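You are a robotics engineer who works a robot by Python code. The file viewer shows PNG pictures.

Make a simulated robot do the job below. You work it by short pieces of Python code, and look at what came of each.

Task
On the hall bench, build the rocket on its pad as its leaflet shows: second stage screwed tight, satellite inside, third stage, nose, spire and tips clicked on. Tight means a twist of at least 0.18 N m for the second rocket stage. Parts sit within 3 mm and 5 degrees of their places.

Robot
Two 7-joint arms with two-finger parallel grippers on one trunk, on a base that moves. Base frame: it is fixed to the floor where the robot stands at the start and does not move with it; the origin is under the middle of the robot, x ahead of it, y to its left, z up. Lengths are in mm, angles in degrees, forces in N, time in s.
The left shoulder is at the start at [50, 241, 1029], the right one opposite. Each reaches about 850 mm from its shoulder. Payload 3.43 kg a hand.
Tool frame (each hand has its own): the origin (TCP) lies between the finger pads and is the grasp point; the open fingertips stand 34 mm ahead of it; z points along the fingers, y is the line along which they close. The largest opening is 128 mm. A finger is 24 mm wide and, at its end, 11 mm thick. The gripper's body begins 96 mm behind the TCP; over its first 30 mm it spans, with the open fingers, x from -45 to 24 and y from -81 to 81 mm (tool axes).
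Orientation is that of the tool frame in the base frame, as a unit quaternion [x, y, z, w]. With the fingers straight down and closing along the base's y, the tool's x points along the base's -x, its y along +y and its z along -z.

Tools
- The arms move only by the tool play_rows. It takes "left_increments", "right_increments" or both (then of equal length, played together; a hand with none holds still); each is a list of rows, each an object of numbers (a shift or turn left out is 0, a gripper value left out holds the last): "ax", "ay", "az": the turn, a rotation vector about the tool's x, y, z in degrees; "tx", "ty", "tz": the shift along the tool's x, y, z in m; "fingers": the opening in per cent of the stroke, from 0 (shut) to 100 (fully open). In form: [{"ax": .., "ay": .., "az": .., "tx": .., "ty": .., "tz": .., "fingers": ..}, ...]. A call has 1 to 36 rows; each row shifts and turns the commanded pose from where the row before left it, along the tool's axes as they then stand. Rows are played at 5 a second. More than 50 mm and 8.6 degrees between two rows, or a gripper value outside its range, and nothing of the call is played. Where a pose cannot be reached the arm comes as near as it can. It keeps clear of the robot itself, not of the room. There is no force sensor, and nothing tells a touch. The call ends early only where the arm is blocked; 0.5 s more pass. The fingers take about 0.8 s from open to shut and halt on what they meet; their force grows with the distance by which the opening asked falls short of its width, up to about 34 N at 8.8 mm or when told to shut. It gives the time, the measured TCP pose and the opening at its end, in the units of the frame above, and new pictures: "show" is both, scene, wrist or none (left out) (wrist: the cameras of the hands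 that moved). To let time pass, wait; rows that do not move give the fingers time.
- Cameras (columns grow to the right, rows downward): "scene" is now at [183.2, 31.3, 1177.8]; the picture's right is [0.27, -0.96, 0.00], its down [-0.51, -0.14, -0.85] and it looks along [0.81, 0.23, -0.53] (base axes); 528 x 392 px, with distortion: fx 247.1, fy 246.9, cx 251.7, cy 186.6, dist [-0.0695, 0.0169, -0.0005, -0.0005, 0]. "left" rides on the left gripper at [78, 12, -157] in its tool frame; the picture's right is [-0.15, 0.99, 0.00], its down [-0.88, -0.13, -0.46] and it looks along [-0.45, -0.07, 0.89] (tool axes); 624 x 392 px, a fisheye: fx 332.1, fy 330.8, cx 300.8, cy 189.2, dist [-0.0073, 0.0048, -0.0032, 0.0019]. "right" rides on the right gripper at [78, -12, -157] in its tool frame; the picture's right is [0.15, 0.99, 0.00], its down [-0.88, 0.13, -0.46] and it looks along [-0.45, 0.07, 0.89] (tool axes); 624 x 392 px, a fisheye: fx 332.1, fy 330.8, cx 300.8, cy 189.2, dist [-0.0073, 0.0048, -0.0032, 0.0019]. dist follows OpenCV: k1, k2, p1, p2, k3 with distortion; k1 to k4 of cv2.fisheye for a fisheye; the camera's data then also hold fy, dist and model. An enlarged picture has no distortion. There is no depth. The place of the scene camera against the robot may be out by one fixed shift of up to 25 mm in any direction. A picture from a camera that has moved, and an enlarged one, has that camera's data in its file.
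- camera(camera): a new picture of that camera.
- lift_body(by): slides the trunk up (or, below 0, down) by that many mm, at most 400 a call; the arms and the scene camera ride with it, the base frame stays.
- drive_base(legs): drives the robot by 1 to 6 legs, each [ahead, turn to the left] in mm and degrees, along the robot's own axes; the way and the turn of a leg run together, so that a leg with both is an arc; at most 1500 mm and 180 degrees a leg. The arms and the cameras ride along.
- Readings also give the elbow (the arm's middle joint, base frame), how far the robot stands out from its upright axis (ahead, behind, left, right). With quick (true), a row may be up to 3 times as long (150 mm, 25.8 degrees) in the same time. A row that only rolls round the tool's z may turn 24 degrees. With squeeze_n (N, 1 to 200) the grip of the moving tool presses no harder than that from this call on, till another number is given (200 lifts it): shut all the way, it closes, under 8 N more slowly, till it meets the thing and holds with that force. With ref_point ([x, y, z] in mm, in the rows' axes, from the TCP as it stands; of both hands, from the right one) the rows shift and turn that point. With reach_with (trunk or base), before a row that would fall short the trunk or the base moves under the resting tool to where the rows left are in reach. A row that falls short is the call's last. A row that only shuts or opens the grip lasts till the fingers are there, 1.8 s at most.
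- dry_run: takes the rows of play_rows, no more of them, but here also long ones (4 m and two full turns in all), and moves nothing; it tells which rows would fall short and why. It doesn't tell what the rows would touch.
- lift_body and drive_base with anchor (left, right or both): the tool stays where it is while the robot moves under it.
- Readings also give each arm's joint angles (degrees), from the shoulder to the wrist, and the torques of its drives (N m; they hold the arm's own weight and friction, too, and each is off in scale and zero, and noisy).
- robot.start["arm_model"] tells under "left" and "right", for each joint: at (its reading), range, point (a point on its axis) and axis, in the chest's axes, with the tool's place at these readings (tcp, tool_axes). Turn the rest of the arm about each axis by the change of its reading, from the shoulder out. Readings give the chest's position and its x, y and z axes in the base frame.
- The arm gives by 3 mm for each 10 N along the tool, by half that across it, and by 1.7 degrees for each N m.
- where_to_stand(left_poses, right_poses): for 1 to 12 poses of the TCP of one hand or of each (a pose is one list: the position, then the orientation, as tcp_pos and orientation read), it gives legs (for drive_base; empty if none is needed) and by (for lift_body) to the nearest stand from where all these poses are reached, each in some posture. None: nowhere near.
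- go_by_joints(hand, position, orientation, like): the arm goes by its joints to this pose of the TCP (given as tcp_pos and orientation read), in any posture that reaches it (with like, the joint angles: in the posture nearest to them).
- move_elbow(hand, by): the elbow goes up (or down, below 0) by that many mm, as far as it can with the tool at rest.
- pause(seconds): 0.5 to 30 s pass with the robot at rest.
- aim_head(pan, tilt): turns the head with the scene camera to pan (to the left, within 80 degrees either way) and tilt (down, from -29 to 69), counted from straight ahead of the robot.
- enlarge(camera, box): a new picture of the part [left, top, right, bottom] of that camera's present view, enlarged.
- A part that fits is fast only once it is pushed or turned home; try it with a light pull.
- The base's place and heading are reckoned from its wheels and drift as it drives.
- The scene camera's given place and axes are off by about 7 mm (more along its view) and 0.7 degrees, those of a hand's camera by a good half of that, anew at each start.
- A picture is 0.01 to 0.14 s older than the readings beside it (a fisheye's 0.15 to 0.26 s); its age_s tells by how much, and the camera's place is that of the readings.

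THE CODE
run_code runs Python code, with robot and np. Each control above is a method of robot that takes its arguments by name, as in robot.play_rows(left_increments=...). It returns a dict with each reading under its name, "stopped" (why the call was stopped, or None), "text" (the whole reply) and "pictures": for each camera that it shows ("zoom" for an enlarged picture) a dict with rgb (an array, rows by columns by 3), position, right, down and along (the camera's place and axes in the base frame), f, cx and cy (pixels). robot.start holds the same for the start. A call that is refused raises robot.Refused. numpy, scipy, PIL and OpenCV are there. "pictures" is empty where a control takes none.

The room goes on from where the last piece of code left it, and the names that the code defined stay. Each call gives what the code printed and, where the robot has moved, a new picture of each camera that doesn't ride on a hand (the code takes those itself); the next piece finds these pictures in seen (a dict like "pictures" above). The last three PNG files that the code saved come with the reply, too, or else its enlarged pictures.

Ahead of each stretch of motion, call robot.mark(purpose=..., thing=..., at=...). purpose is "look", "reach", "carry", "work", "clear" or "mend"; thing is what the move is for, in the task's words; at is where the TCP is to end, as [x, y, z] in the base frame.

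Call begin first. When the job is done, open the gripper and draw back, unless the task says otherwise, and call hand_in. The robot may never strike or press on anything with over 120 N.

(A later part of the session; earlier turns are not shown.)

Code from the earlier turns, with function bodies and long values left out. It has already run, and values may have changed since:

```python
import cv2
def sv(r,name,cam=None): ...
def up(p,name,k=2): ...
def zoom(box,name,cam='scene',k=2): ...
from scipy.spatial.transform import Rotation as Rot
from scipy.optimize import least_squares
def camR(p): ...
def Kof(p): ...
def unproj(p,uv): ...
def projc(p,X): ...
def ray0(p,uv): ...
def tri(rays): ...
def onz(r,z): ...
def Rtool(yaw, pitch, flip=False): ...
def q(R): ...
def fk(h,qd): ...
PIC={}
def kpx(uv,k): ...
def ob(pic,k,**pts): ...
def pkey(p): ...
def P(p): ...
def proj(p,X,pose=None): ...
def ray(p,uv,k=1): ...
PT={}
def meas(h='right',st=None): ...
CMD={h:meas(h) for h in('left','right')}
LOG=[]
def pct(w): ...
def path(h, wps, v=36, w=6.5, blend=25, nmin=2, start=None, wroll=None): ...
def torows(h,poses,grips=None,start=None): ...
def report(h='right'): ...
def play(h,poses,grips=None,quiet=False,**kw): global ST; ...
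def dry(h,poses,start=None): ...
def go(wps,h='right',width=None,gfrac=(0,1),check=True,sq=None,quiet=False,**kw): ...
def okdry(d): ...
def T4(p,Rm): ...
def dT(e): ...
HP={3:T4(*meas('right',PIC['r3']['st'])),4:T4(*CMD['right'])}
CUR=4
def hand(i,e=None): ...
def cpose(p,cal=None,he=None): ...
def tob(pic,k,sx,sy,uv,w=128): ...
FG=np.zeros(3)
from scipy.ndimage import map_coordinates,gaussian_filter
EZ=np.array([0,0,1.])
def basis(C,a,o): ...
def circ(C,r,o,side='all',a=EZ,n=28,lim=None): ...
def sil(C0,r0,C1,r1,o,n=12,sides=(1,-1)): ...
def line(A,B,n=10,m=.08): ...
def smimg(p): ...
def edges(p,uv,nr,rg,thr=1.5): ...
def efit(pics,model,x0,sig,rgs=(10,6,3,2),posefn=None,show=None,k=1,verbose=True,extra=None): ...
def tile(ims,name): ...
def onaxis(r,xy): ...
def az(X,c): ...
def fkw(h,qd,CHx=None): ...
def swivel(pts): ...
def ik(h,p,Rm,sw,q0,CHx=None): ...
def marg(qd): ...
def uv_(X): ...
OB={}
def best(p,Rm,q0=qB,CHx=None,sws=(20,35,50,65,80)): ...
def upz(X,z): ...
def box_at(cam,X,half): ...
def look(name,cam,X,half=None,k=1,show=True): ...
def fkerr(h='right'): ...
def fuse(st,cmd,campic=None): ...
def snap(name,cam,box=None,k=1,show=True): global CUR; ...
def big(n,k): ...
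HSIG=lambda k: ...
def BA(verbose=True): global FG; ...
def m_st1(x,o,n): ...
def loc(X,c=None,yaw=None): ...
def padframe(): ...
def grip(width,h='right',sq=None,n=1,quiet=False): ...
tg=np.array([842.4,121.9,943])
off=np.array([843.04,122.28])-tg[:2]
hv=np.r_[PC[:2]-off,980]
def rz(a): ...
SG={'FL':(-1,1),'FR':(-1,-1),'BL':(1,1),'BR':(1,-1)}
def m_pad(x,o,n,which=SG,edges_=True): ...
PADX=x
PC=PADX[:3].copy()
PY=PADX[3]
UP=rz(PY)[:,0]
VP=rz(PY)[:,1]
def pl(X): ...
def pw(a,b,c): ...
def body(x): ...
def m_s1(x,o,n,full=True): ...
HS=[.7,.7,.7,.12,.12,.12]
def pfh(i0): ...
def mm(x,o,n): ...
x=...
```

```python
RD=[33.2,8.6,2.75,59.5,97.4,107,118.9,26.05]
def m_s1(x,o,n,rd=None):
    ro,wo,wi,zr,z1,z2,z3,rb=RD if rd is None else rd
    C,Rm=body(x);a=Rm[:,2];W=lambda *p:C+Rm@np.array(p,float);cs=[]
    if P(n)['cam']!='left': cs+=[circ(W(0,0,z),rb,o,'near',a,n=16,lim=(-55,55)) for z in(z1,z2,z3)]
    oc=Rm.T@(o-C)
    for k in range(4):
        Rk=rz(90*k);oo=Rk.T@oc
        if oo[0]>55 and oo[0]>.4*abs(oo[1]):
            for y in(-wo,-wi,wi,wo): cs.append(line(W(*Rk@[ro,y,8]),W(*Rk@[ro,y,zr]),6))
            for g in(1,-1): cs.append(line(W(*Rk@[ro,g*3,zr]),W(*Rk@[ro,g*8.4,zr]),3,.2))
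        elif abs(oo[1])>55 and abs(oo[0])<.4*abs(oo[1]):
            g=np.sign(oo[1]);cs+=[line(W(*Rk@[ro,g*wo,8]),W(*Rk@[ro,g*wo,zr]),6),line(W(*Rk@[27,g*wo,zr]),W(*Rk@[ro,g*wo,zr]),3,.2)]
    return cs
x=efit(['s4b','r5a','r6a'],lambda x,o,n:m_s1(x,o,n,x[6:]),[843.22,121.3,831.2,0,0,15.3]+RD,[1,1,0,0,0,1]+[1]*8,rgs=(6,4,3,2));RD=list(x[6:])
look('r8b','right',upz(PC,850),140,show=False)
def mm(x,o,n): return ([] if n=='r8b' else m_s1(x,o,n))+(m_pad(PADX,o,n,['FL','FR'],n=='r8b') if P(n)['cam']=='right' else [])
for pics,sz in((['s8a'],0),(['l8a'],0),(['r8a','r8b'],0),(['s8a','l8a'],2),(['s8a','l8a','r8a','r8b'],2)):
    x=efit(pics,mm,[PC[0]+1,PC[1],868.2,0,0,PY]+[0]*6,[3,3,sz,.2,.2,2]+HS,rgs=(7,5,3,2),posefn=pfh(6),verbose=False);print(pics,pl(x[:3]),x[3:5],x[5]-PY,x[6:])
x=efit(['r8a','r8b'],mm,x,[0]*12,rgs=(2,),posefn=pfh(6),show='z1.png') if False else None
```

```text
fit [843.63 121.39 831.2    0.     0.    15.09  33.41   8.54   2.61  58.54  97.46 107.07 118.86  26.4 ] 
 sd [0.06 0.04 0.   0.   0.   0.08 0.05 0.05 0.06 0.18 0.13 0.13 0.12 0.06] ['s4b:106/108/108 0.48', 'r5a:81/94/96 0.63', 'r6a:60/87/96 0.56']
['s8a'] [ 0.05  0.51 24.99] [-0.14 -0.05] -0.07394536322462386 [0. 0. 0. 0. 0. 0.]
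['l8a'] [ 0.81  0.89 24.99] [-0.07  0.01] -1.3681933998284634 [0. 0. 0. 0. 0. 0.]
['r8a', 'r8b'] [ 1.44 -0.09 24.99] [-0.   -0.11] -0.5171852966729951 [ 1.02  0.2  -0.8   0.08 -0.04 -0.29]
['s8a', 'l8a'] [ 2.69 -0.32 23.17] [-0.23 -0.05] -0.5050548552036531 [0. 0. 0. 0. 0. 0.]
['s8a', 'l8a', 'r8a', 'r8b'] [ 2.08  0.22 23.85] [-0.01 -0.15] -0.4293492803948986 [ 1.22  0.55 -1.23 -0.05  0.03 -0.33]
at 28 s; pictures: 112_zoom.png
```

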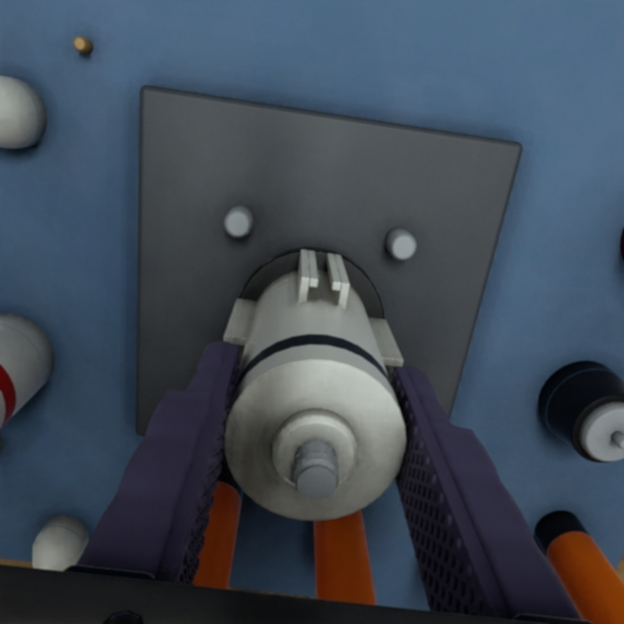

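```python
def nudge(du=0,dv=0,dz=0,dyaw=0,about=None,v=12,dR=None,**kw):
    p,Rm=CMD['right'];Rn=rz(dyaw) if dR is None else dR;c=p if about is None else np.array(about)
    return go([(c+Rn@(p-c)+UP*du+VP*dv+EZ*dz,Rn@Rm)],v=v,check=False,**kw)
nudge(-1.9,-.2,-4.5,.4)
def tri3(tag,X,hr=75):
    look('r%sa'%tag,'right',X,hr,show=False);look('r%sb'%tag,'right',upz(PC,850),140,show=False);look('s%sa'%tag,'scene',X,show=False);look('l%sa'%tag,'left',X,show=False)
tri3('9',upz(PC,885))
def mm(x,o,n): return ([] if n[-1]=='b' else m_s1(x,o,n))+(m_pad(PADX,o,n,['FL','FR'],n[-1]=='b') if P(n)['cam']=='right' else [])
x=efit(['s9a','l9a','r9a','r9b'],mm,[PC[0],PC[1],862.5,0,0,PY]+[0]*6,[3,3,2,.2,.2,2]+HS,rgs=(7,5,3,2),posefn=pfh(6));print(pl(x[:3]),x[3:5],x[5]-PY)
up(PIC['s9a'],'z1.png',1)
```

```text
t=29.1 right meas [766.3 353.7 974. ] meas-cmd [-1.19  1.3  -1.5 ] rot [-0.15  0.21 -0.3 ] w 51.4 
  q [-30.9, 131.8, 14.4, 89.2, 127.8, -70.9, 46.3] tq [11.86, 8.58, 4.74, -1.91, 0.28, -0.11, 0.01] elbow [635.2, 99.3, 1299.7] chest z 1127.8 
fit [771.   353.65 860.65  -0.28  -0.26  17.72   0.38   0.59   0.84  -0.03   0.1    0.  ] 
 sd [0.16 0.11 0.18 0.07 0.12 0.19 0.18 0.12 0.26 0.05 0.08 0.07] ['s9a:91/95/96 0.52', 'l9a:47/54/60 0.33', 'r9a:58/87/152 0.52', 'r9b:51/77/98 0.59']
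[ 0.94 -0.16 17.44] [-0.28 -0.26] -1.0045354341429835
at 29 s; pictures: scene, z1.png
```

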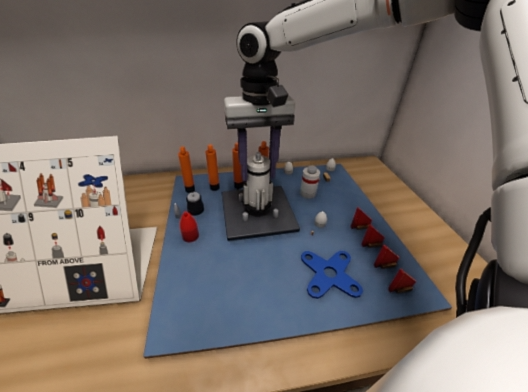

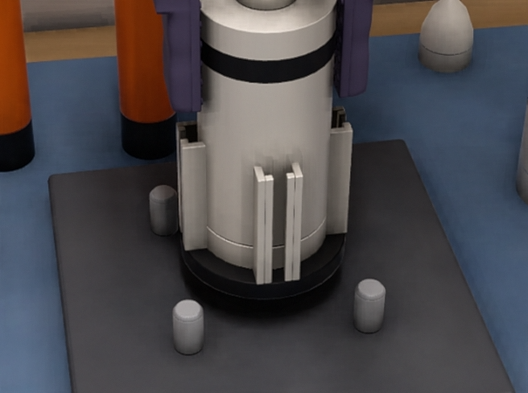

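```python
for pics,sz in((['s9a'],0),(['l9a'],0),(['r9a','r9b'],0),(['s9a','l9a'],2),(['s9a','l9a','r9a','r9b'],2)):
    x=efit(pics,mm,[PC[0],PC[1],862.2,0,0,PY]+[0]*6,[3,3,sz,.2,.2,2]+HS,rgs=(14,10,7,5,3,2),posefn=pfh(6),verbose=False,show='z1.png' if len(pics)==4 else None,k=.66);print(pics,pl(x[:3]),x[3:5],x[5]-PY,x[6:])
x=efit(['r9a','r9b'],mm,x,[.01]*12,rgs=(2,),posefn=pfh(6),show='z1.png')
print(HP[CUR][:3,3]-CMD['right'][0], HP[CUR-1][:3,3]-LOG[-2][1][0])
```

```text
['s9a'] [-1.76  0.83 18.99] [-0.17 -0.03] 0.0638723884149357 [0. 0. 0. 0. 0. 0.]
['l9a'] [ 3.87 -1.99 18.99] [-0.02  0.06] -0.5290912898799576 [0. 0. 0. 0. 0. 0.]
['r9a', 'r9b'] [ 0.19  0.26 18.99] [-0.23  0.23] -0.22287608961289607 [ 2.12  0.74  1.06  0.16 -0.11 -0.08]
['s9a', 'l9a'] [ 1.35 -0.07 16.63] [-0.27  0.07] -0.26657244411148184 [0. 0. 0. 0. 0. 0.]
['s9a', 'l9a', 'r9a', 'r9b'] [ 0.58  0.41 16.86] [-0.21  0.31] -0.15857845053036357 [ 2.09  0.66  0.77  0.2  -0.14 -0.08]
fit [770.46 354.08 860.07  -0.21   0.31  18.57   2.09   0.66   0.77   0.2   -0.14  -0.08] 
 sd [0.01 0.01 0.01 0.01 0.01 0.01 0.01 0.01 0.01 0.01 0.01 0.01] ['r9a:130/149/152 0.55', 'r9b:66/80/98 0.48']
[-0.43  0.72 -0.78] [0.13 0.48 0.43]
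at 29 s; pictures: z1.png
```

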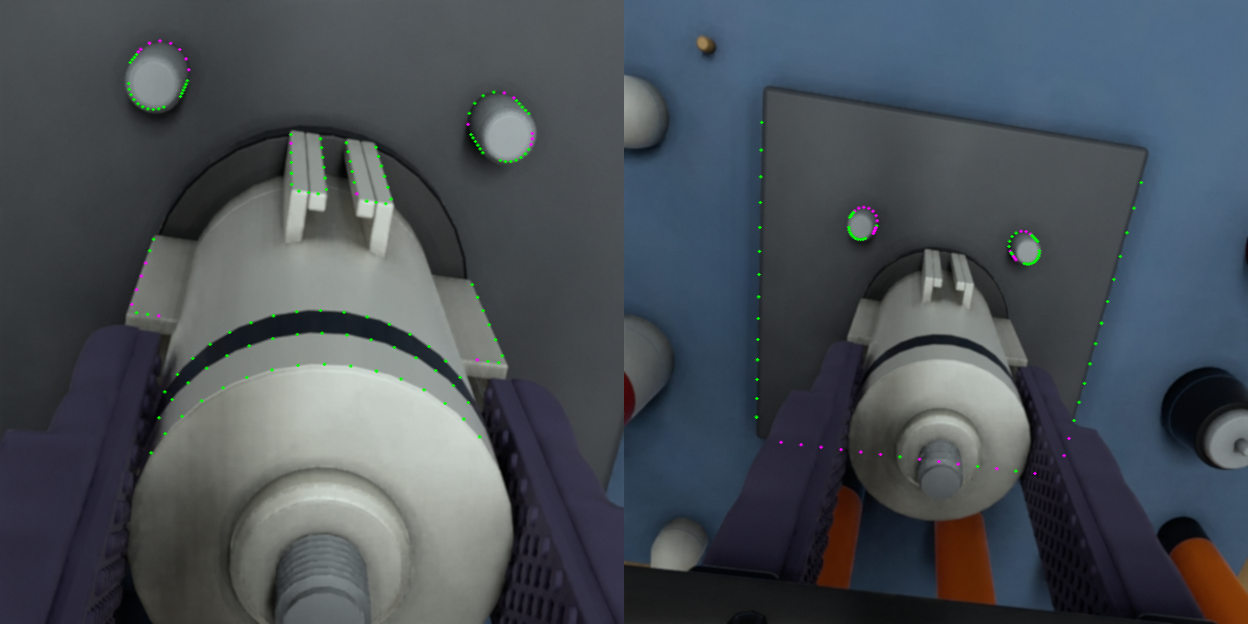

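```python
def warp_to(a,b):
    a,b=P(a),P(b);s=b['f']/a['f'];M=np.array([[s,0,b['cx']-s*a['cx']],[0,s,b['cy']-s*a['cy']]]);return cv2.warpAffine(a['rgb'],M,b['rgb'].shape[1::-1],flags=cv2.INTER_CUBIC)
def shift_at(a,b,X,h=24):
    A=cv2.cvtColor(warp_to(a,b),7).astype(np.float32);B=cv2.cvtColor(P(b)['rgb'],7).astype(np.float32);u,v=proj(b,X)[0].astype(int)
    if min(u,v)<h+8 or u+h+8>B.shape[1] or v+h+8>B.shape[0]: return None
    m=cv2.matchTemplate(B[v-h-8:v+h+8,u-h-8:u+h+8],A[v-h:v+h,u-h:u+h],cv2.TM_CCOEFF_NORMED);_,mx,_,(i,j)=cv2.minMaxLoc(m)
    if not(0<i<16 and 0<j<16): return None
    return np.round([i-8+.5*(m[j,i-1]-m[j,i+1])/(m[j,i-1]-2*mx+m[j,i+1]),j-8+.5*(m[j-1,i]-m[j+1,i])/(m[j-1,i]-2*mx+m[j+1,i]),mx],2)
for b in('s5a','s8a','s9a'): print(b,[shift_at('s3a',b,PT[k]) for k in('pFL','pFR')],PIC[b]['position'])
for b in('l4a','l8a','l9a'): print(b,[shift_at('l3a',b,PT[k]) for k in('pFL','pFR')],PIC[b]['position'])
print('stage shift scene',shift_at('s8a','s9a',pw(-33,0,80),30))
for l in LOG[-6:]:
    a,b,_=fkw('right',l[3]);print(l[2][0]-l[1][0],a-l[1][0],np.degrees(Rot.from_matrix(l[2][1]@l[1][1].T).as_rotvec()),np.degrees(Rot.from_matrix(b@l[1][1].T).as_rotvec()))
```

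```text
s5a [array([ 0.09, -0.07,  1.  ]), array([ 0.04, -0.1 ,  0.99])] [ 298.6  296.6 1269.7]
s8a [array([0.11, 0.08, 0.95]), array([0.57, 0.15, 0.98])] [ 298.9  296.6 1269.6]
s9a [array([-0.11, -0.28,  0.94]), array([ 0.61, -0.22,  0.97])] [ 299.   296.6 1269.6]
l4a [array([ 1.34, -0.83,  0.99]), array([ 1.83, -0.73,  0.94])] [  90.8  603.6 1344.9]
l8a [array([ 0.72, -0.11,  0.94]), array([ 0.37, -0.18,  0.91])] [  90.8  603.6 1344.8]
l9a [array([ 0.32, -0.03,  0.93]), array([ 0.02, -0.15,  0.91])] [  90.9  603.6 1344.8]
stage shift scene None
[-0.4  0.8 -0.2] [ 0.28  0.87 -0.55] [-0.06 -0.36  0.11] [ 0.03 -0.21  0.16]
[ 1.  -1.2  0. ] [ 2.24 -0.92  0.2 ] [ 0.02 -0.11  0.11] [-0.03 -0.17  0.16]
[-0.8 -1.3  0.1] [0.06 0.31 0.23] [-0.1  -0.13 -0.01] [-0.02 -0.06  0.08]
[-0.6 -1.3  0.2] [0.63 0.03 0.52] [-0.1  -0.13 -0.01] [-0.01 -0.12  0.01]
[-0.42  0.3   1.4 ] [1.08 0.89 0.27] [-0.04  0.23  0.1 ] [-0.07  0.17  0.13]
[-1.19  1.3  -1.5 ] [-0.16  1.38 -0.53] [-0.15  0.21 -0.3 ] [-0.11  0.2  -0.21]
at 29 s; pictures: none, as the robot has not moved
```

```python
nudge(-.5,-.3,-7,.2,v=5)
tri3('10',upz(PC,885))
x=efit(['s10a','l10a','r10a','r10b'],mm,[PC[0],PC[1],853.5,0,0,PY]+[0]*6,[3,3,2,.2,.2,2]+HS,rgs=(14,10,7,5,3,2),posefn=pfh(6));print(pl(x[:3]),x[3:5],x[5]-PY);fkerr()
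up(PIC['s10a'],'z1.png',1)
```

```text
t=30.6 right meas [767.8 351.7 968.7] meas-cmd [ 0.69 -0.26  0.2 ] rot [0.68 0.11 0.08] w 51.4 
  q [-30.7, 130.8, 13.9, 90.0, 126.9, -69.7, 46.0] tq [11.09, 8.66, 3.65, -1.2, 0.06, -0.97, -0.05] elbow [633.8, 95.1, 1296.1] chest z 1127.8 
fit [769.99 353.15 855.57   0.38   0.04  18.94   1.07   0.21  -0.42  -0.05   0.03  -0.03] 
 sd [0.11 0.09 0.17 0.07 0.11 0.12 0.17 0.11 0.23 0.05 0.08 0.06] ['s10a:92/96/96 0.32', 'l10a:48/60/60 0.65', 'r10a:130/149/152 0.52', 'r10b:65/78/98 0.44']
[-0.17 -0.32 12.36] [0.38 0.04] 0.21429199759015916
FK-cmd [ 1.87 -0.52  0.36] [ 0.52 -0.   -0.01]
at 31 s; pictures: scene, z1.png
```

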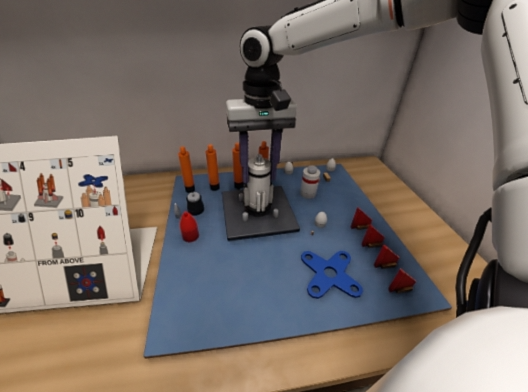

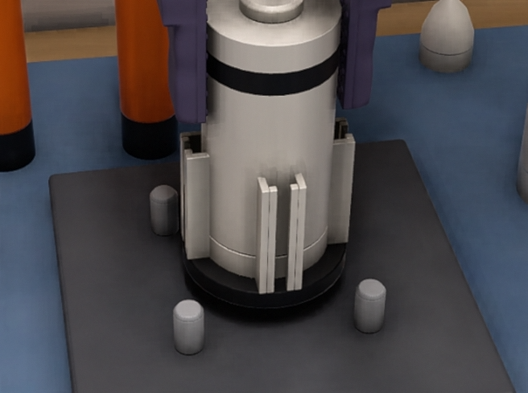

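```python
def jac(qd,pt=None,h='right'):
    p0,R0_,_=fkw(h,qd);loc_=np.zeros(3) if pt is None else R0_.T@(np.array(pt)-p0);J=np.zeros((6,7))
    for i in range(7):
        qq=np.array(qd,float);qq[i]+=.01;p,Rm,_=fkw(h,qq);J[:3,i]=(p+Rm@loc_-p0-R0_@loc_)/1000/np.radians(.01);J[3:,i]=Rot.from_matrix(Rm@R0_.T).as_rotvec()/np.radians(.01)
    return J
TS=np.array([.4,.4,.35,.25,.1,.1,.06])
def force(base,pt=None,cur=-1,ms=.15):
    tq=np.array(LOG[cur][4])-(np.mean([LOG[b][4] for b in base],0));J=jac(LOG[cur][3],pt)
    A=np.vstack([-J.T/TS[:,None],np.diag([0,0,0,1/ms,1/ms,1/ms])[3:]]);w=np.linalg.lstsq(A,np.r_[tq/TS,0,0,0],rcond=None)[0]
    print('force on hand (u,v,z) N',np.array([w[:3]@UP,w[:3]@VP,w[2]]),'moment',np.array([w[3:]@UP,w[3:]@VP,w[5]]),'dtq',tq);return w
force([-2,-3],pw(0,0,14));
```

```text
force on hand (u,v,z) N [1.42 1.94 0.92] moment [ 0.04  0.05 -0.04] dtq [-0.79 -0.02 -1.27  0.86 -0.2  -0.81 -0.04]
at 31 s; pictures: none, as the robot has not moved
```

```python
nudge(.3,.7,-14.5,v=6)
force([-3,-4],pw(0,0,5))
tri3('11',upz(PC,885))
x=efit(['s11a','l11a','r11a','r11b'],mm,[PC[0],PC[1],843.2,0,0,PY]+[0]*6,[3,3,2,.2,.2,2]+HS,rgs=(14,10,7,5,3,2),posefn=pfh(6));print(pl(x[:3]),x[3:5],x[5]-PY);fkerr()
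up(PIC['s11a'],'z1.png',2)
```

```text
t=31.7 right meas [767.4 351.6 956.9] meas-cmd [ 0.23 -1.12  2.9 ] rot [ 0.04 -0.23  0.08] w 51.4 
  q [-32.6, 131.0, 14.1, 90.3, 126.3, -68.2, 46.6] tq [8.64, 7.89, 4.07, -0.66, 0.78, -0.46, -0.08] elbow [635.9, 100.9, 1292.4] chest z 1128.0 
force on hand (u,v,z) N [ 1.49 -0.61  5.56] moment [ 0.03 -0.06 -0.05] dtq [-3.24 -0.79 -0.85  1.4   0.52 -0.3  -0.07]
fit [770.05 353.39 842.93  -0.16  -0.04  18.99   0.95   0.9    0.67   0.01   0.03  -0.02] 
 sd [0.09 0.08 0.16 0.07 0.1  0.11 0.14 0.1  0.2  0.06 0.08 0.05] ['s11a:91/96/96 0.28', 'l11a:48/52/60 0.29', 'r11a:134/150/152 0.49', 'r11b:69/79/98 0.50']
[-0.03 -0.11 -0.27] [-0.16 -0.04] 0.25898687238085216
FK-cmd [1.13 0.32 1.83] [ 0.03 -0.08  0.04]
at 32 s; pictures: scene, z1.png
```

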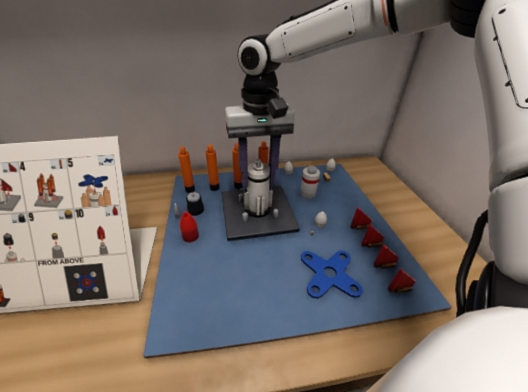

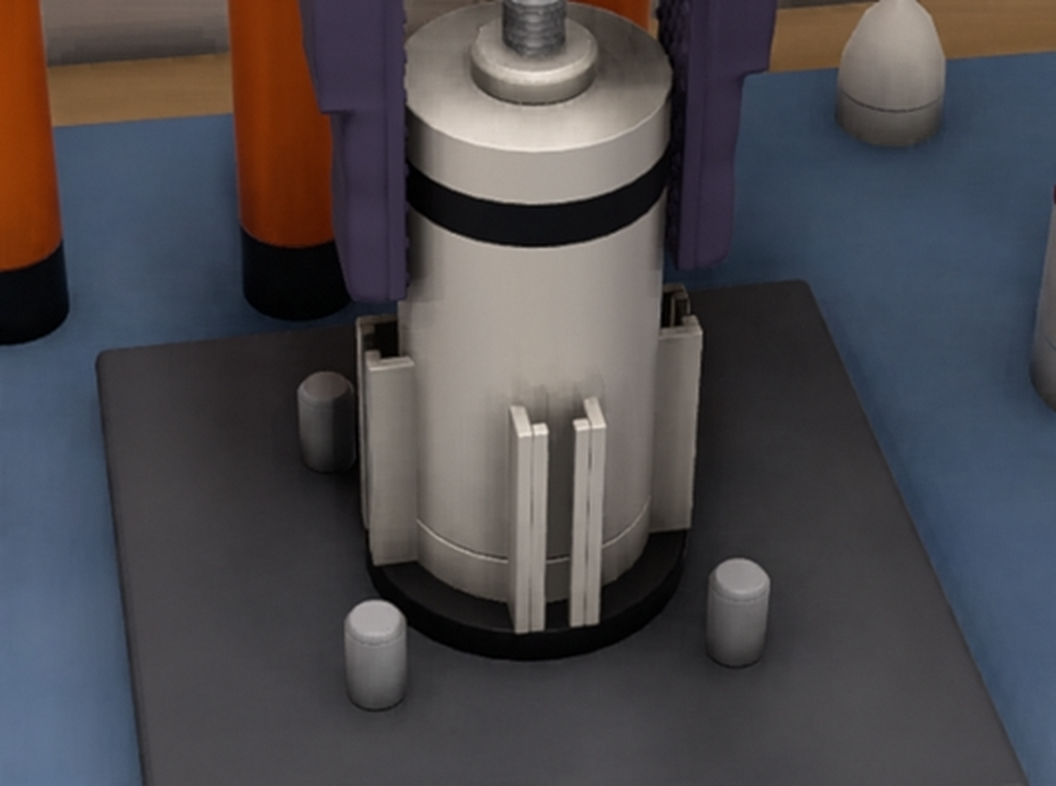

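```python
S1P=x[:6].copy();ZM=831.2
X1,e=tri([ray('r4c',(194,322)),ray('s3d',(739,287),2)]);print('f3 outer top',pl(X1),e,pl(PT['f3t']))
X1,e=tri([ray('r4c',(202,508)),ray('s3d',(641,153),2)]);print('f4 outer top',pl(X1),e,pl(PT['f4t']))
X1,e=tri([ray('r4c',(184,108)),ray('s3d',(856,440),2)]);print('f2 outer top',pl(X1),e,pl(PT['f2t']))
for uv in[(165,176),(183,178),(173,229),(157,226)]: print(pl(onz(ray('r6c',uv),PT['f4t'][2])))
for uv in[(0,167),(163,189),(160,210),(0,188)]: print(pl(onz(ray('r6c',uv),PT['f4t'][2]-(0 if uv[0]>0 else 28))))
X1,e=tri([ray('r4c',(372,514)),ray('s3d',(487,218),2)]);print('f4 T bottom',pl(X1),e)
X1,e=tri([ray('r4c',(376,338)),ray('s3d',(572,353),2)]);print('f3 T bottom',pl(X1),e)
X1,e=tri([ray('r4c',(338,322)),ray('s3d',(616,342),2)]);print('f3 block top',pl(X1),e)
snap('s11f','scene',[345,198,425,258],k=2);snap('s11g','scene',[365,240,445,300],show=False);
```

```text
f3 outer top [-151.45 -257.06    5.62] [np.float64(0.32804768431368475), np.float64(0.3280476843136351)] [-149.31 -210.12   49.21]
f4 outer top [ -96.94 -257.88    7.63] [np.float64(0.43001806464442177), np.float64(0.4300180646444005)] [ -94.79 -211.92   48.68]
f2 outer top [-206.66 -255.2     6.46] [np.float64(0.26477317882337187), np.float64(0.2647731788233245)] [-204.19 -208.96   47.98]
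[ -99.12 -214.32   48.68]
[ -99.33 -210.52   48.68]
[ -89.8  -210.23   48.68]
[ -89.84 -213.72   48.68]
[ -96.85 -247.2    20.68]
[ -96.74 -214.15   48.68]
[ -92.86 -213.82   48.68]
[ -92.68 -246.45   20.68]
f4 T bottom [ -97.98 -210.67  -12.89] [np.float64(0.08785264357104466), np.float64(0.08785264357107642)]
f3 T bottom [-153.06 -208.77  -12.7 ] [np.float64(0.10530070559573418), np.float64(0.10530070559568792)]
f3 block top [-156.8  -218.07   -5.07] [np.float64(0.12329533805478374), np.float64(0.12329533805487503)]
at 32 s; pictures: s11f.png
```

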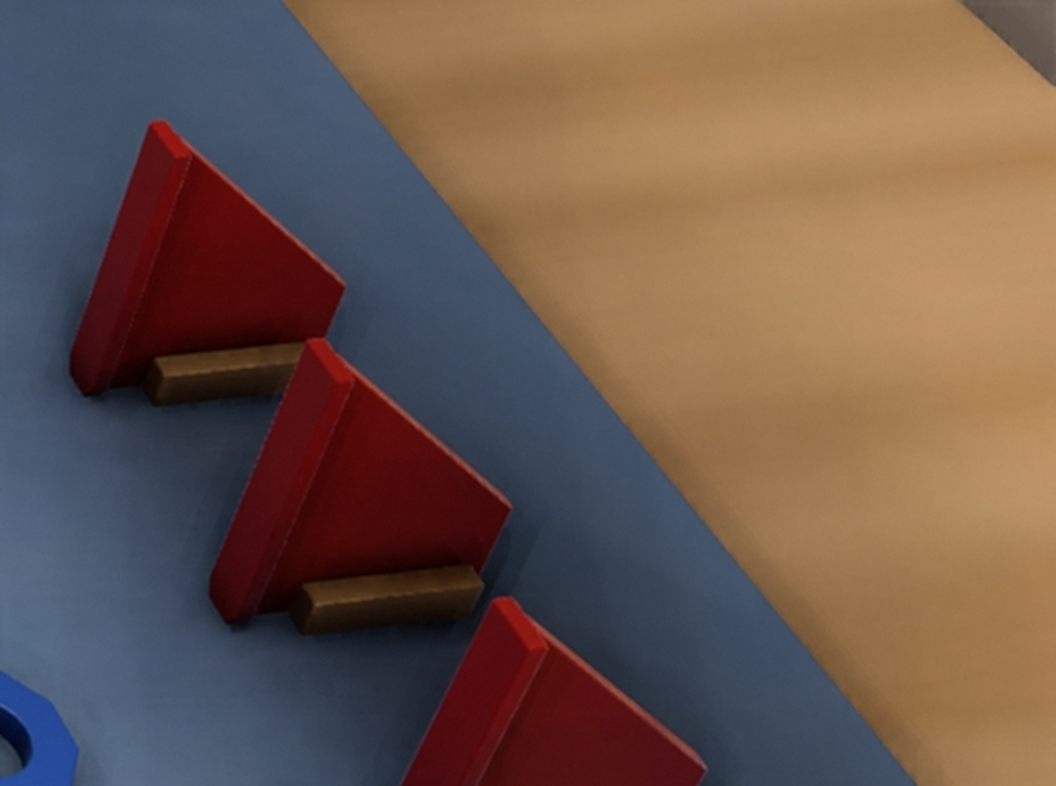

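```python
CHAN=None
def smimg(p):
    key='sm'+str(CHAN)
    if key not in p:
        I=p['rgb'].astype(np.float32)
        ch=[I[...,c] for c in range(3)] if CHAN is None else [I[...,c]*.6 for c in range(3)]+[(I[...,0]-I[...,1])*1.2]
        p[key]=[gaussian_filter(c,.8) for c in ch]
    return p[key]
FD=[3.4,5.,62.,2.,48.,19.5]
def m_fin(T,o,fd=None,zmin=3):
    tb,wb,H,hp,Lf,ho=FD if fd is None else fd;W=lambda *p:T[:3,3]+T[:3,:3]@np.array(p,float);oc=T[:3,:3].T@(o-T[:3,3]);cs=[]
    g=1 if oc[1]>0 else -1;side=abs(oc[1])>25
    cs+=[line(W(0,-wb,H),W(0,wb,H),4,.15),line(W(0,wb,H),W(tb,wb,H),2,.3),line(W(0,-wb,H),W(tb,-wb,H),2,.3)]
    cs+=[line(W(tb,s*hp,H),W(Lf,s*hp,ho),12) for s in(1,-1)]
    if side:
        cs+=[line(W(0,g*wb,zmin+2),W(0,g*wb,H),10)]
        if oc[0]<0: cs+=[line(W(0,-g*wb,zmin+2),W(0,-g*wb,H),10)]
        cs+=[line(W(Lf,(g if oc[0]<Lf else -g)*hp,zmin),W(Lf,(g if oc[0]<Lf else -g)*hp,ho),5)]
        if zmin<5: cs+=[line(W(10,g*hp,0),W(Lf,g*hp,0),8)]
    elif oc[0]>Lf:
        cs+=[line(W(Lf,s*hp,zmin),W(Lf,s*hp,ho),5) for s in(1,-1)]+[line(W(Lf,-hp,ho),W(Lf,hp,ho),3,.25)]
        if zmin<5: cs+=[line(W(Lf,-hp,0),W(Lf,hp,0),3,.25)]
    return cs
def Tb(x): return T4(*body(x))
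FIN={};CHAN='red'
for nm,pics,u0 in(('f4',['s11f','r4c','r5c','r6c'],(-94.8,-210.2)),('f3',['s11f','r4c','r5c','s11g'],(-149.3,-208.4)),('f2',['s11g','r4c','s3d'],(-204.2,-207.3)),('f1',['s4c','s3d'],(-259,-205.8))):
    p=pw(*u0,-13.3)
    if nm=='f4':
        x=efit(pics,lambda x,o,n:m_fin(Tb(x),o,x[6:],9),[*p,0,0,PY-90]+FD,[2,2,0,1,1,2,.5,.5,1,.3,1,1],rgs=(8,5,3,2),show='z1.png',k=.64);FD=list(x[6:])
    else: x=efit(pics,lambda x,o,n:m_fin(Tb(x),o,None,9),[*p,0,0,PY-90],[3,3,.7,.5,.5,2],rgs=(10,8,5,3,2))
    FIN[nm]=x[:6];print(nm,pl(x[:3]),x[5]-PY)
CHAN=None
```

```text
fit [747.97 124.24 829.91   0.26  -0.01 -72.61   3.67   5.01  62.95   1.89  47.44  21.42] 
 sd [0.52 0.33 0.   0.32 0.46 0.35 0.3  0.07 0.2  0.04 0.37 0.49] ['s11f:40/49/57 0.57', 'r4c:56/57/57 0.50', 'r5c:29/29/32 0.34', 'r6c:26/26/45 0.32']
f4 [ -94.53 -210.03  -13.3 ] -91.33448861326437
fit [696.04 108.01 830.15   0.01  -0.5  -72.97] 
 sd [0.22 0.15 0.16 0.16 0.2  0.17] ['s11f:34/44/57 0.50', 'r4c:54/56/57 0.38', 'r5c:31/47/47 0.45', 's11g:3/3/57 0.45']
f3 [-148.92 -208.73  -13.05] -91.69812142870568
fit [643.1   91.86 828.87  -0.19   0.03 -72.51] 
 sd [0.29 0.13 0.16 0.16 0.24 0.23] ['s11g:52/54/57 0.42', 'r4c:28/32/32 0.26', 's3d:44/57/57 0.53']
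f2 [-204.24 -207.03  -14.33] -91.24028712549114
fit [590.48  75.71 829.69  -0.01  -0.27 -72.72] 
 sd [0.57 0.43 0.67 0.16 0.26 0.21] ['s4c:57/57/57 0.39', 's3d:41/57/57 0.61']
f1 [-259.26 -205.43  -13.52] -91.44791789576443
at 32 s; pictures: z1.png
```

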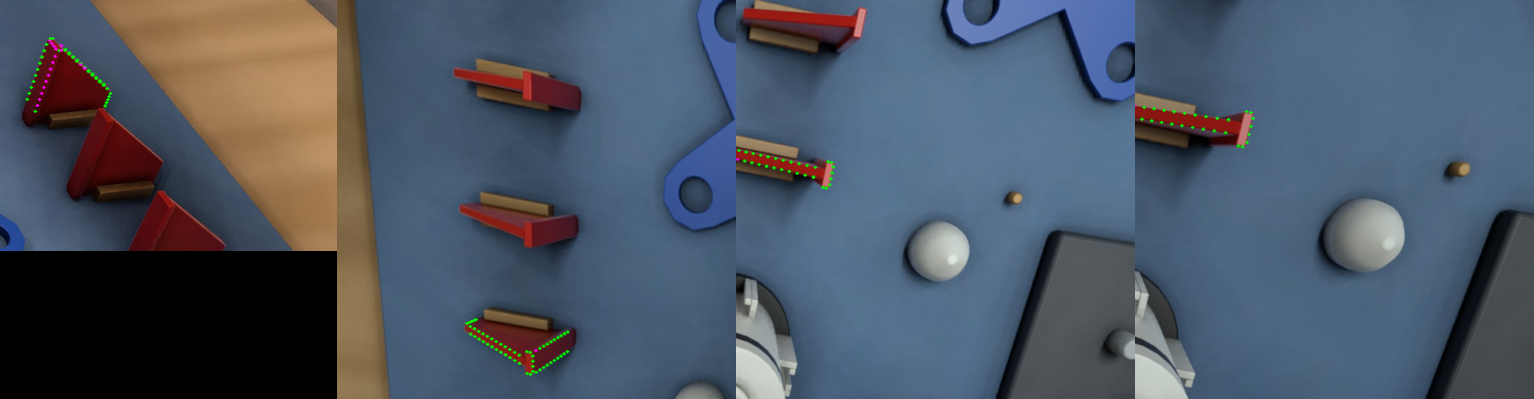

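```python
def fin_grasp(nm):
    T=Tb(np.r_[FIN[nm][:3],0,0,FIN[nm][5]]);return (T@[22,0,56,1])[:3],Rtool(FIN[nm][5]+180,90)
p=CMD['right'][0]
robot.mark(purpose='clear',thing='first stage',at=list(upz(p,1028)))
play('right',[(p+[0,0,1.5],CMD['right'][1]),(p+[0,0,2.5],CMD['right'][1])],[pct(62),pct(68)],quiet=True)
g,Rg=fin_grasp('f4')
robot.mark(purpose='reach',thing='fin',at=list(g))
go([(upz(p,1032),None),(upz(p+(g-p)*.3,1032),Rtool(45,90)),(upz(g,945),Rg),(g,None)],width=22,gfrac=(.35,.75),blend=18)
look('r12a','right',g-[0,0,30],70,show=False);look('s12a','scene',g-[0,0,20],show=False);tile(['r12a','s12a'],'z1.png')
```

```text
t=37.3 right meas [753.5 102.7 885.3] meas-cmd [-1.04 -0.55 -0.61] rot [ 0.14  0.18 -0.08] w 22.2 
  q [41.4, 118.2, -62.6, 110.2, 104.9, -67.2, -57.2] tq [2.06, 10.98, 5.6, 0.13, 0.22, -0.07, 0.08] elbow [560.1, -97.7, 1233.0] chest z 1128.6
at 37 s; pictures: scene, z1.png
```

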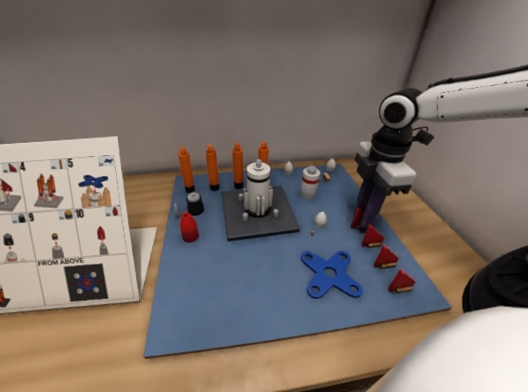

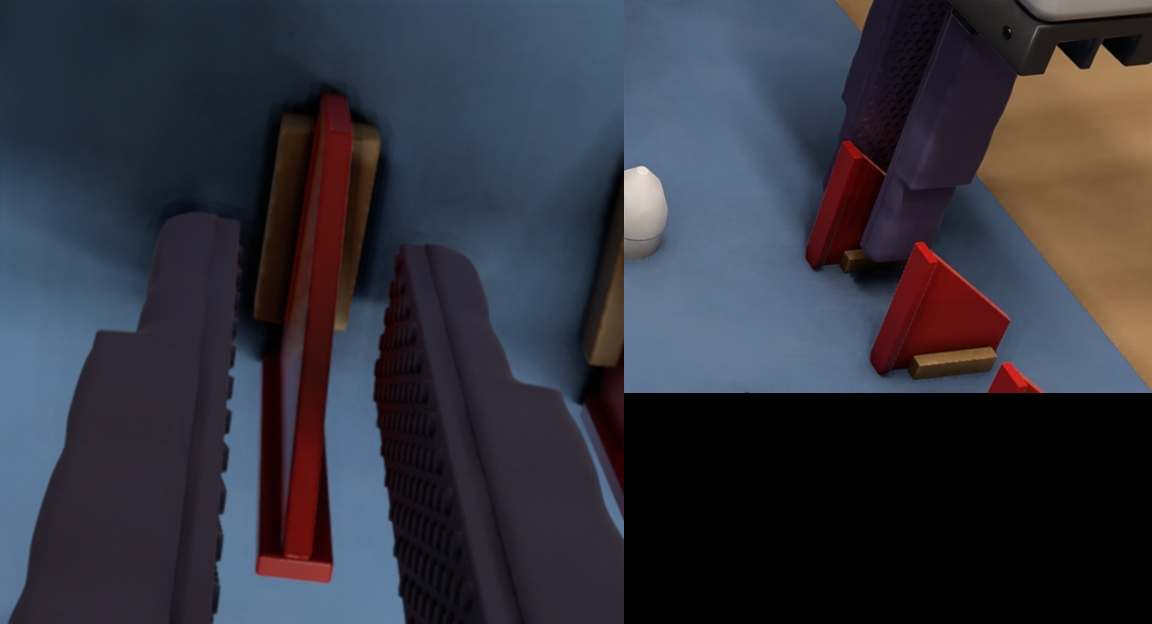

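```python
def m_fin(T,o,fd=None,zmin=3):
    tb,wb,H,hp,Lf,ho=FD if fd is None else fd;W=lambda *p:T[:3,3]+T[:3,:3]@np.array(p,float);oc=T[:3,:3].T@(o-T[:3,3]);cs=[]
    g=1 if oc[1]>0 else -1;side=abs(oc[1])>25
    cs+=[line(W(0,-wb,H),W(0,wb,H),4,.15),line(W(0,wb,H),W(tb,wb,H),2,.3),line(W(0,-wb,H),W(tb,-wb,H),2,.3)]
    cs+=[line(W(tb,s*hp,H),W(Lf,s*hp,ho),12) for s in(1,-1)]
    if side:
        cs+=[line(W(0,g*wb,zmin+2),W(0,g*wb,H),10)]
        if oc[0]<0: cs+=[line(W(0,-g*wb,zmin+2),W(0,-g*wb,H),10)]
        cs+=[line(W(Lf,(g if oc[0]<Lf else -g)*hp,zmin),W(Lf,(g if oc[0]<Lf else -g)*hp,ho),5)]
        if zmin<5: cs+=[line(W(10,g*hp,0),W(Lf,g*hp,0),8)]
    elif oc[0]>Lf:
        cs+=[line(W(Lf,s*hp,2),W(Lf,s*hp,ho),5) for s in(1,-1)]+[line(W(Lf,-hp,ho),W(Lf,hp,ho),3,.25),line(W(Lf,-hp,0),W(Lf,hp,0),3,.25)]
        cs+=[line(W(tb,g*wb,6),W(tb,g*wb,H),8)]
    return cs
def inh(n,x,he=None):
    T=np.linalg.inv(hand(P(n)['hp'],he))@Tb(x);return T
CHAN='red'
x=efit(['r12a','s12a'],lambda x,o,n:m_fin(Tb(x),o,None,9),np.r_[FIN['f4'],[0]*6],[.4,.4,.4,.3,.3,.4,1.5,1.5,1.5,.2,.2,.2],rgs=(16,12,8,5,3,2),posefn=pfh(6),show='z1.png');CHAN=None
print(inh('r12a',x,x[6:]))
T=hand(CUR)
for sy in(-1,1): print(proj('r12a',(T@[12+FG[0],sy*(11.1+FG[1]),34+FG[2],1])[:3]))
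```

```text
fit [747.73 124.34 829.46   0.19   0.03 -72.71   0.03   1.68   0.9   -0.02  -0.07   0.01] 
 sd [0.31 0.18 0.27 0.19 0.19 0.2  0.33 0.28 0.59 0.18 0.17 0.18] ['r12a:53/56/56 0.41', 's12a:34/38/57 0.37']
[[  1.     0.     0.   -21.18]
 [  0.    -1.     0.     0.13]
 [  0.    -0.    -1.    56.79]
 [  0.     0.     0.     1.  ]]
[[239.55 222.55]]
[[402.69 244.63]]
at 37 s; pictures: z1.png
```

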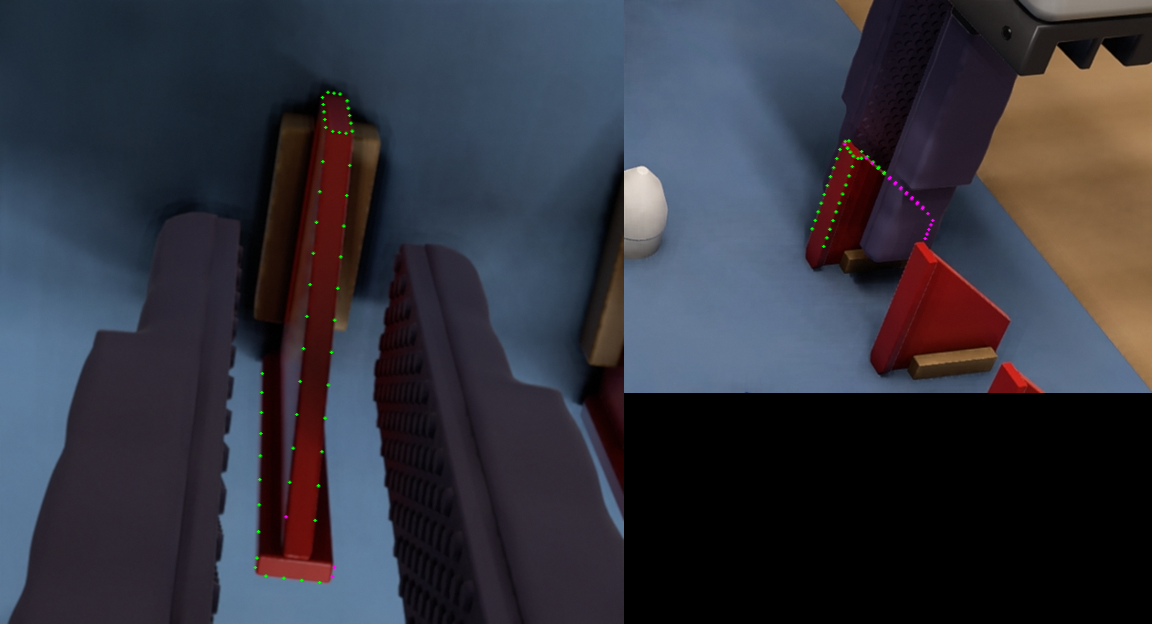

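```python
IH=inh('r12a',x,x[6:]);IH[1,3]=0
grip(0,sq=25)
def slotT(k,r,z,S=None):
    S=S1P if S is None else S;a=S[5]+k;return T4(np.r_[S[:2],PC[2]+z]+rz(a)@[r,0,0],rz(a))
def tcp_for(Tpart,IH): T=Tpart@np.linalg.inv(IH);return T[:3,3],T[:3,:3]
IH0=T4([IH[0,3],0,IH[2,3]],np.diag([1.,-1,-1]))
p=CMD['right'][0];hv,Rh=tcp_for(slotT(0,29.5,63),IH0);print(pl(hv))
def pol(a,r,z): return pw(r*np.cos(np.radians(a)),r*np.sin(np.radians(a)),z-PC[2])
robot.mark(purpose='carry',thing='fin',at=list(upz(hv,906)))
go([(upz(p,925),None),(pol(-100,170,980),Rtool(PY+100,90)),(pol(-65,80,980),Rtool(PY+125,90)),(pol(-30,66,975),Rtool(PY+152,90)),(pol(0,62,968),Rh),(hv,Rh)],v=30,blend=12)
look('r13a','right',pw(45,0,85),70,show=False);look('s13a','scene',pw(20,0,85),show=False);look('l13a','left',pw(20,0,60),show=False);tile(['r13a','s13a'],'z1.png');up(PIC['l13a'],'z2.png',1)
```

```text
t=39.4 right meas [754.2 103.  886.7] meas-cmd [-0.34 -0.25  0.79] rot [ 0.14  0.18 -0.08] w 2.9 
  q [41.4, 118.3, -62.5, 110.3, 105.0, -67.3, -57.2] tq [2.2, 10.45, 5.59, 0.05, 0.29, -0.1, 0.03] elbow [564.4, -101.5, 1232.1] chest z 1128.6 
[ 50.64   0.12 119.79]
t=43.8 right meas [818.4 369.8 963. ] meas-cmd [ 0.43 -0.08  0.  ] rot [-0.11 -0.02  0.01] w 2.9 
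  q [76.2, 59.4, -54.5, 73.9, 75.9, -110.4, -133.5] tq [13.27, 3.82, 5.09, 3.22, 0.17, -0.1, -0.02] elbow [684.2, 121.8, 1101.3] chest z 1129.0
at 44 s; pictures: scene, z1.png, z2.png
```

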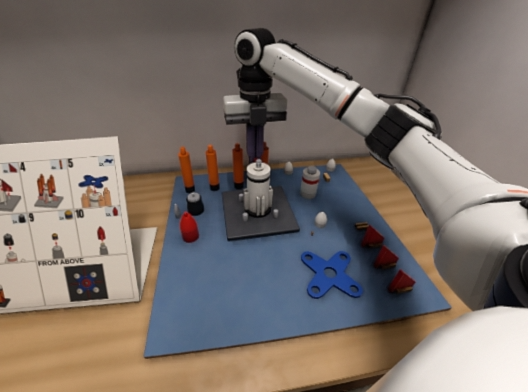

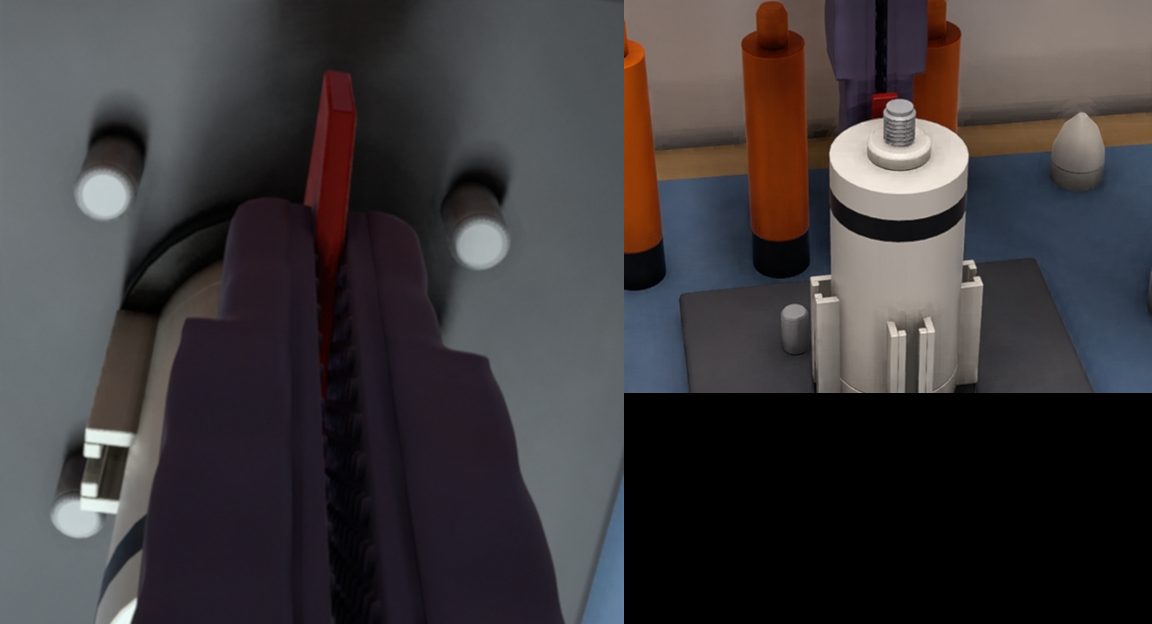

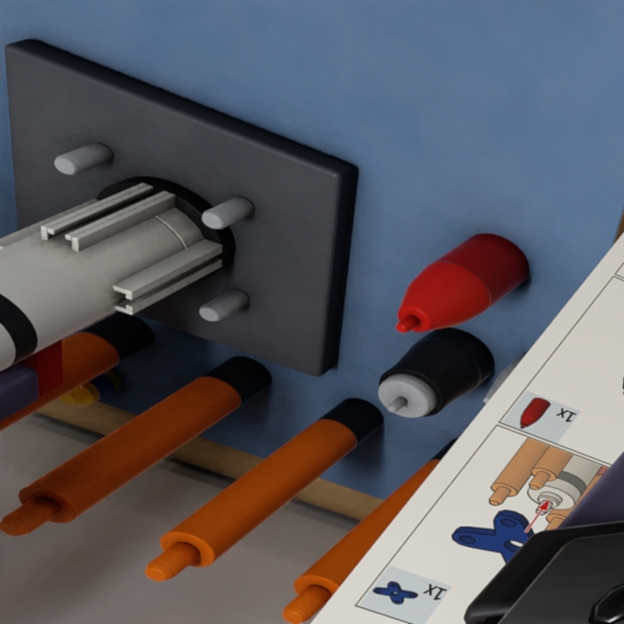

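```python
def hit_box(o,X,T,lo,hi):
    Rm=T[:3,:3];a=Rm.T@(o-T[:3,3]);d=(X-T[:3,3])@Rm-a;d=np.where(abs(d)<1e-9,1e-9,d);t1=(np.array(lo)-a)/d;t2=(np.array(hi)-a)/d
    tn=np.minimum(t1,t2).max(1);tf=np.maximum(t1,t2).min(1);return (tn<tf)&(tn<1)&(tf>0)
def hit_cyl(o,X,c,r,z0,z1):
    a=o[:2]-np.array(c[:2]);d=X-o;A=(d[:,:2]**2).sum(1)+1e-12;B=d[:,:2]@a;D=B*B-A*(a@a-r*r);s=np.sqrt(np.maximum(D,0));dz=np.where(abs(d[:,2])<1e-9,1e-9,d[:,2])
    ta=(z0-o[2])/dz;tb=(z1-o[2])/dz;tn=np.maximum((-B-s)/A,np.minimum(ta,tb));tf=np.minimum((-B+s)/A,np.maximum(ta,tb));return (D>0)&(tn<tf)&(tn<1-1e-3)&(tf>0)
OCC={'st1':('c',S1P[:2],25.3,843,961.3)}
def finger_boxes(T,w):
    w=w/2+.8;bs=[('b',T,(-46,-82,-200),(25,82,-95))]
    for lo,hi in(((-13,w,-100),(13,w+12.5,35)),((-13,w,-100),(13,w+19,2))):
        bs+=[('b',T,lo,hi),('b',T,(lo[0],-hi[1],lo[2]),(hi[0],-lo[1],hi[2]))]
    return bs
def visible(n,X,o,he=None,more=()):
    p=P(n);ok=np.ones(len(X),bool)
    for c in list(OCC.values())+finger_boxes(hand(p['hp'],he),p['st']['right_gripper_width'])+list(more):
        ok&=~(hit_box if c[0]=='b' else hit_cyl)(o,X,*c[1:])
    return ok
def efit(pics,model,x0,sig,rgs=(10,6,3,2),hi=None,posefn=None,show=None,k=1,verbose=True,extra=None,occ=True,more=None,xs=None):
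    x0=np.array(x0,float);x=x0.copy() if xs is None else np.array(xs,float);sig=np.array(sig,float);free=sig>0
    cp={n:cpose(n) for n in pics}
    if hi is not None and posefn is None: posefn=pfh(hi)
    def pr(x,n):
        ps=(posefn(x,n) if posefn else None) or cp[n];cs=model(x,ps[0],n);X=np.vstack(cs);return proj(n,X,ps),[len(c) for c in cs],X,ps[0]
    for rg in rgs:
        E={}
        for n in pics:
            uv,ls,X,o=pr(x,n);t=np.vstack([np.gradient(c,axis=0) for c in np.split(uv,np.cumsum(ls)[:-1])]);t/=np.maximum(np.linalg.norm(t,axis=1),1e-9)[:,None];nr=np.c_[t[:,1],-t[:,0]]
            e,ok=edges(PIC[n],uv,nr,rg if PIC[n]['cam']=='right' else max(2,rg*.6));vis=visible(n,X,o,None if hi is None else x[hi:hi+6],more(x,n) if more else ()) if occ else np.ones(len(X),bool);E[n]=(e,nr,ok&vis,vis)
        def f(z):
            y=x.copy();y[free]=z;fs=max(.6,rg/5);out=[]
            for n in pics:
                uv=pr(y,n)[0];out.append(((uv-E[n][0])*E[n][1]).sum(1)[E[n][2]] if len(uv)==len(E[n][0]) else np.zeros(E[n][2].sum()))
            rs=np.concatenate(out)
            return np.r_[np.sign(rs)*fs*np.sqrt(np.log1p((rs/fs)**2)),(z-x0[free])/sig[free],extra(y) if extra else []]
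        s=least_squares(f,x[free],max_nfev=12,xtol=1e-5);x[free]=s.x
    sd=np.zeros(len(x));sd[free]=np.sqrt(np.diag(np.linalg.inv(s.jac.T@s.jac)));info=[];ims=[]
    for n in pics:
        uv=pr(x,n)[0];e,nr,ok,vis=E[n]
        if len(uv)!=len(e): info.append(n+':changed');continue
        r=((uv-e)*nr).sum(1);good=ok&(abs(r)<1.2);info.append(f"{n}:{good.sum()}/{ok.sum()} {np.sqrt((r[good]**2).mean()) if good.any() else 0:.2f}")
        if show and (show[0]!='-' or n[-1]!='b'):
            im=big(n,k)
            for a,g in zip(((uv+.5)*k-.5)[vis],good[vis]):
                if np.all(abs(a)<5000): cv2.circle(im,(int(a[0]*8),int(a[1]*8)),8,(0,255,0) if g else (255,0,255),-1,cv2.LINE_AA,3)
            ims.append(im)
    if show: tile(ims,show.lstrip('-'))
    if verbose: print('fit',x,'\n sd',sd,info) if verbose is True else print(info)
    efit.sd=sd
    return x
CHAN='red'
look('r13b','right',upz(PC,850),140,show=False)
def finfit(tag,k,IH,show='-z1.png',pics=None,sih=(.4,.15,.5,.15,.4,.15)):
    pics=pics or [c+tag+'a' for c in 'rsl']+['r'+tag+'b'];hp=P(pics[0])['hp']
    def S(x): s=S1P.copy();s[:2]+=x[12:14];s[5]+=x[14];return s
    def Tf(x): return hand(hp,x[:6])@IH@dT(x[6:12])
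    def mod(x,o,n):
        cs=[] if n[-1]=='b' else m_s1(S(x),o,n)+m_fin(Tf(x),o)
        return cs+(m_pad(PADX,o,n,SG,n[-1]=='b') if P(n)['cam']=='right' else [])
    x=efit(pics,mod,np.zeros(15),[1.2,1.2,1.2,.15,.15,.15,*sih,.2,.2,.3],rgs=(14,10,7,5,3,2),hi=0,show=show,k=.85,verbose=1,more=lambda x,n:[('b',Tf(x),(4,-1.5,.5),(47,1.5,21)),('b',Tf(x),(.5,-1.5,.5),(25,1.5,41))])
    D=np.linalg.inv(slotT(k,0,0,S(x)))@Tf(x);print('fin in slot frame r,lat,z',D[:3,3],'rot',np.degrees(Rot.from_matrix(D[:3,:3]).as_rotvec()),'| he',x[:6],'ih',x[6:12],'stage',x[12:]);return D,Tf(x),S(x)
D,Tf_,S_=finfit('13',0,IH)
```

```text
['r13a:80/96 0.56', 's13a:60/98 0.78', 'l13a:59/63 0.51', 'r13b:99/104 0.52']
fin in slot frame r,lat,z [30.66 -0.39 63.47] rot [-0.16  0.11  0.06] | he [ 0.4   0.46 -0.11 -0.04 -0.05 -0.4 ] ih [-0.28  0.17  0.56 -0.08  0.1   0.11] stage [-0.43 -0.06 -0.35]
at 44 s; pictures: z1.png
```

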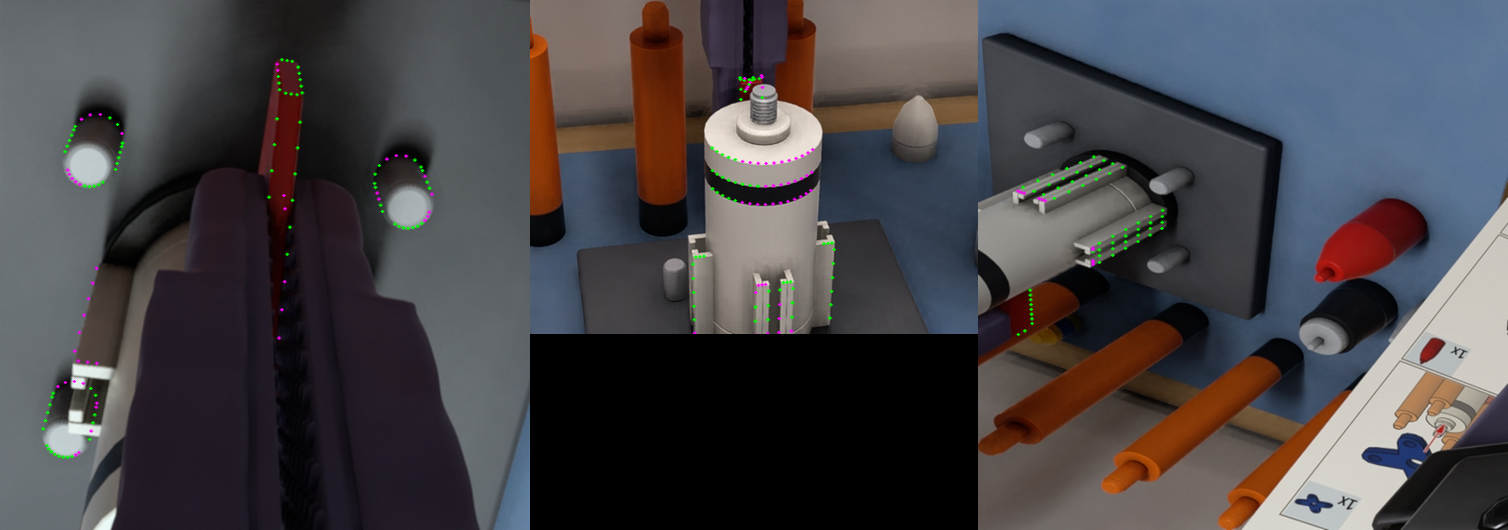

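```python
CHAN=None
look('s13p','scene',PC,show=False)
print([shift_at('s3a','s13p',PT[k]) for k in('pFL','pFR')],[shift_at('s3a','s13p',pw(-84,v,-5),20) for v in(-80,80)],PIC['s13p']['position'])
print([shift_at('l3a','l13a',X) for X in(PT['pFL'],pw(-84,84,0),upz(OB['nose'],860))])
print([shift_at('s11a','s13a',X,20) for X in(pw(-33,0,58),pw(-8,-33,58),pw(-8,33,58),pw(-26,0,102),PT['tipA'],pw(84,84,0))])
```

```text
[array([-0.  ,  1.83,  0.93]), array([0.26, 1.71, 0.98])] [None, None] [ 298.8  296.7 1270.7]
[array([ 1.36, -0.2 ,  0.79]), array([0.29, 0.06, 0.99]), array([-0.61, -1.02,  0.95])]
[array([0.81, 2.06, 0.99]), array([0.55, 2.11, 0.85]), array([1.45, 1.73, 0.84]), array([1.52, 1.97, 1.  ]), array([0.7 , 2.08, 0.78]), array([0.85, 1.36, 0.98])]
at 44 s; pictures: 147_zoom.png
```

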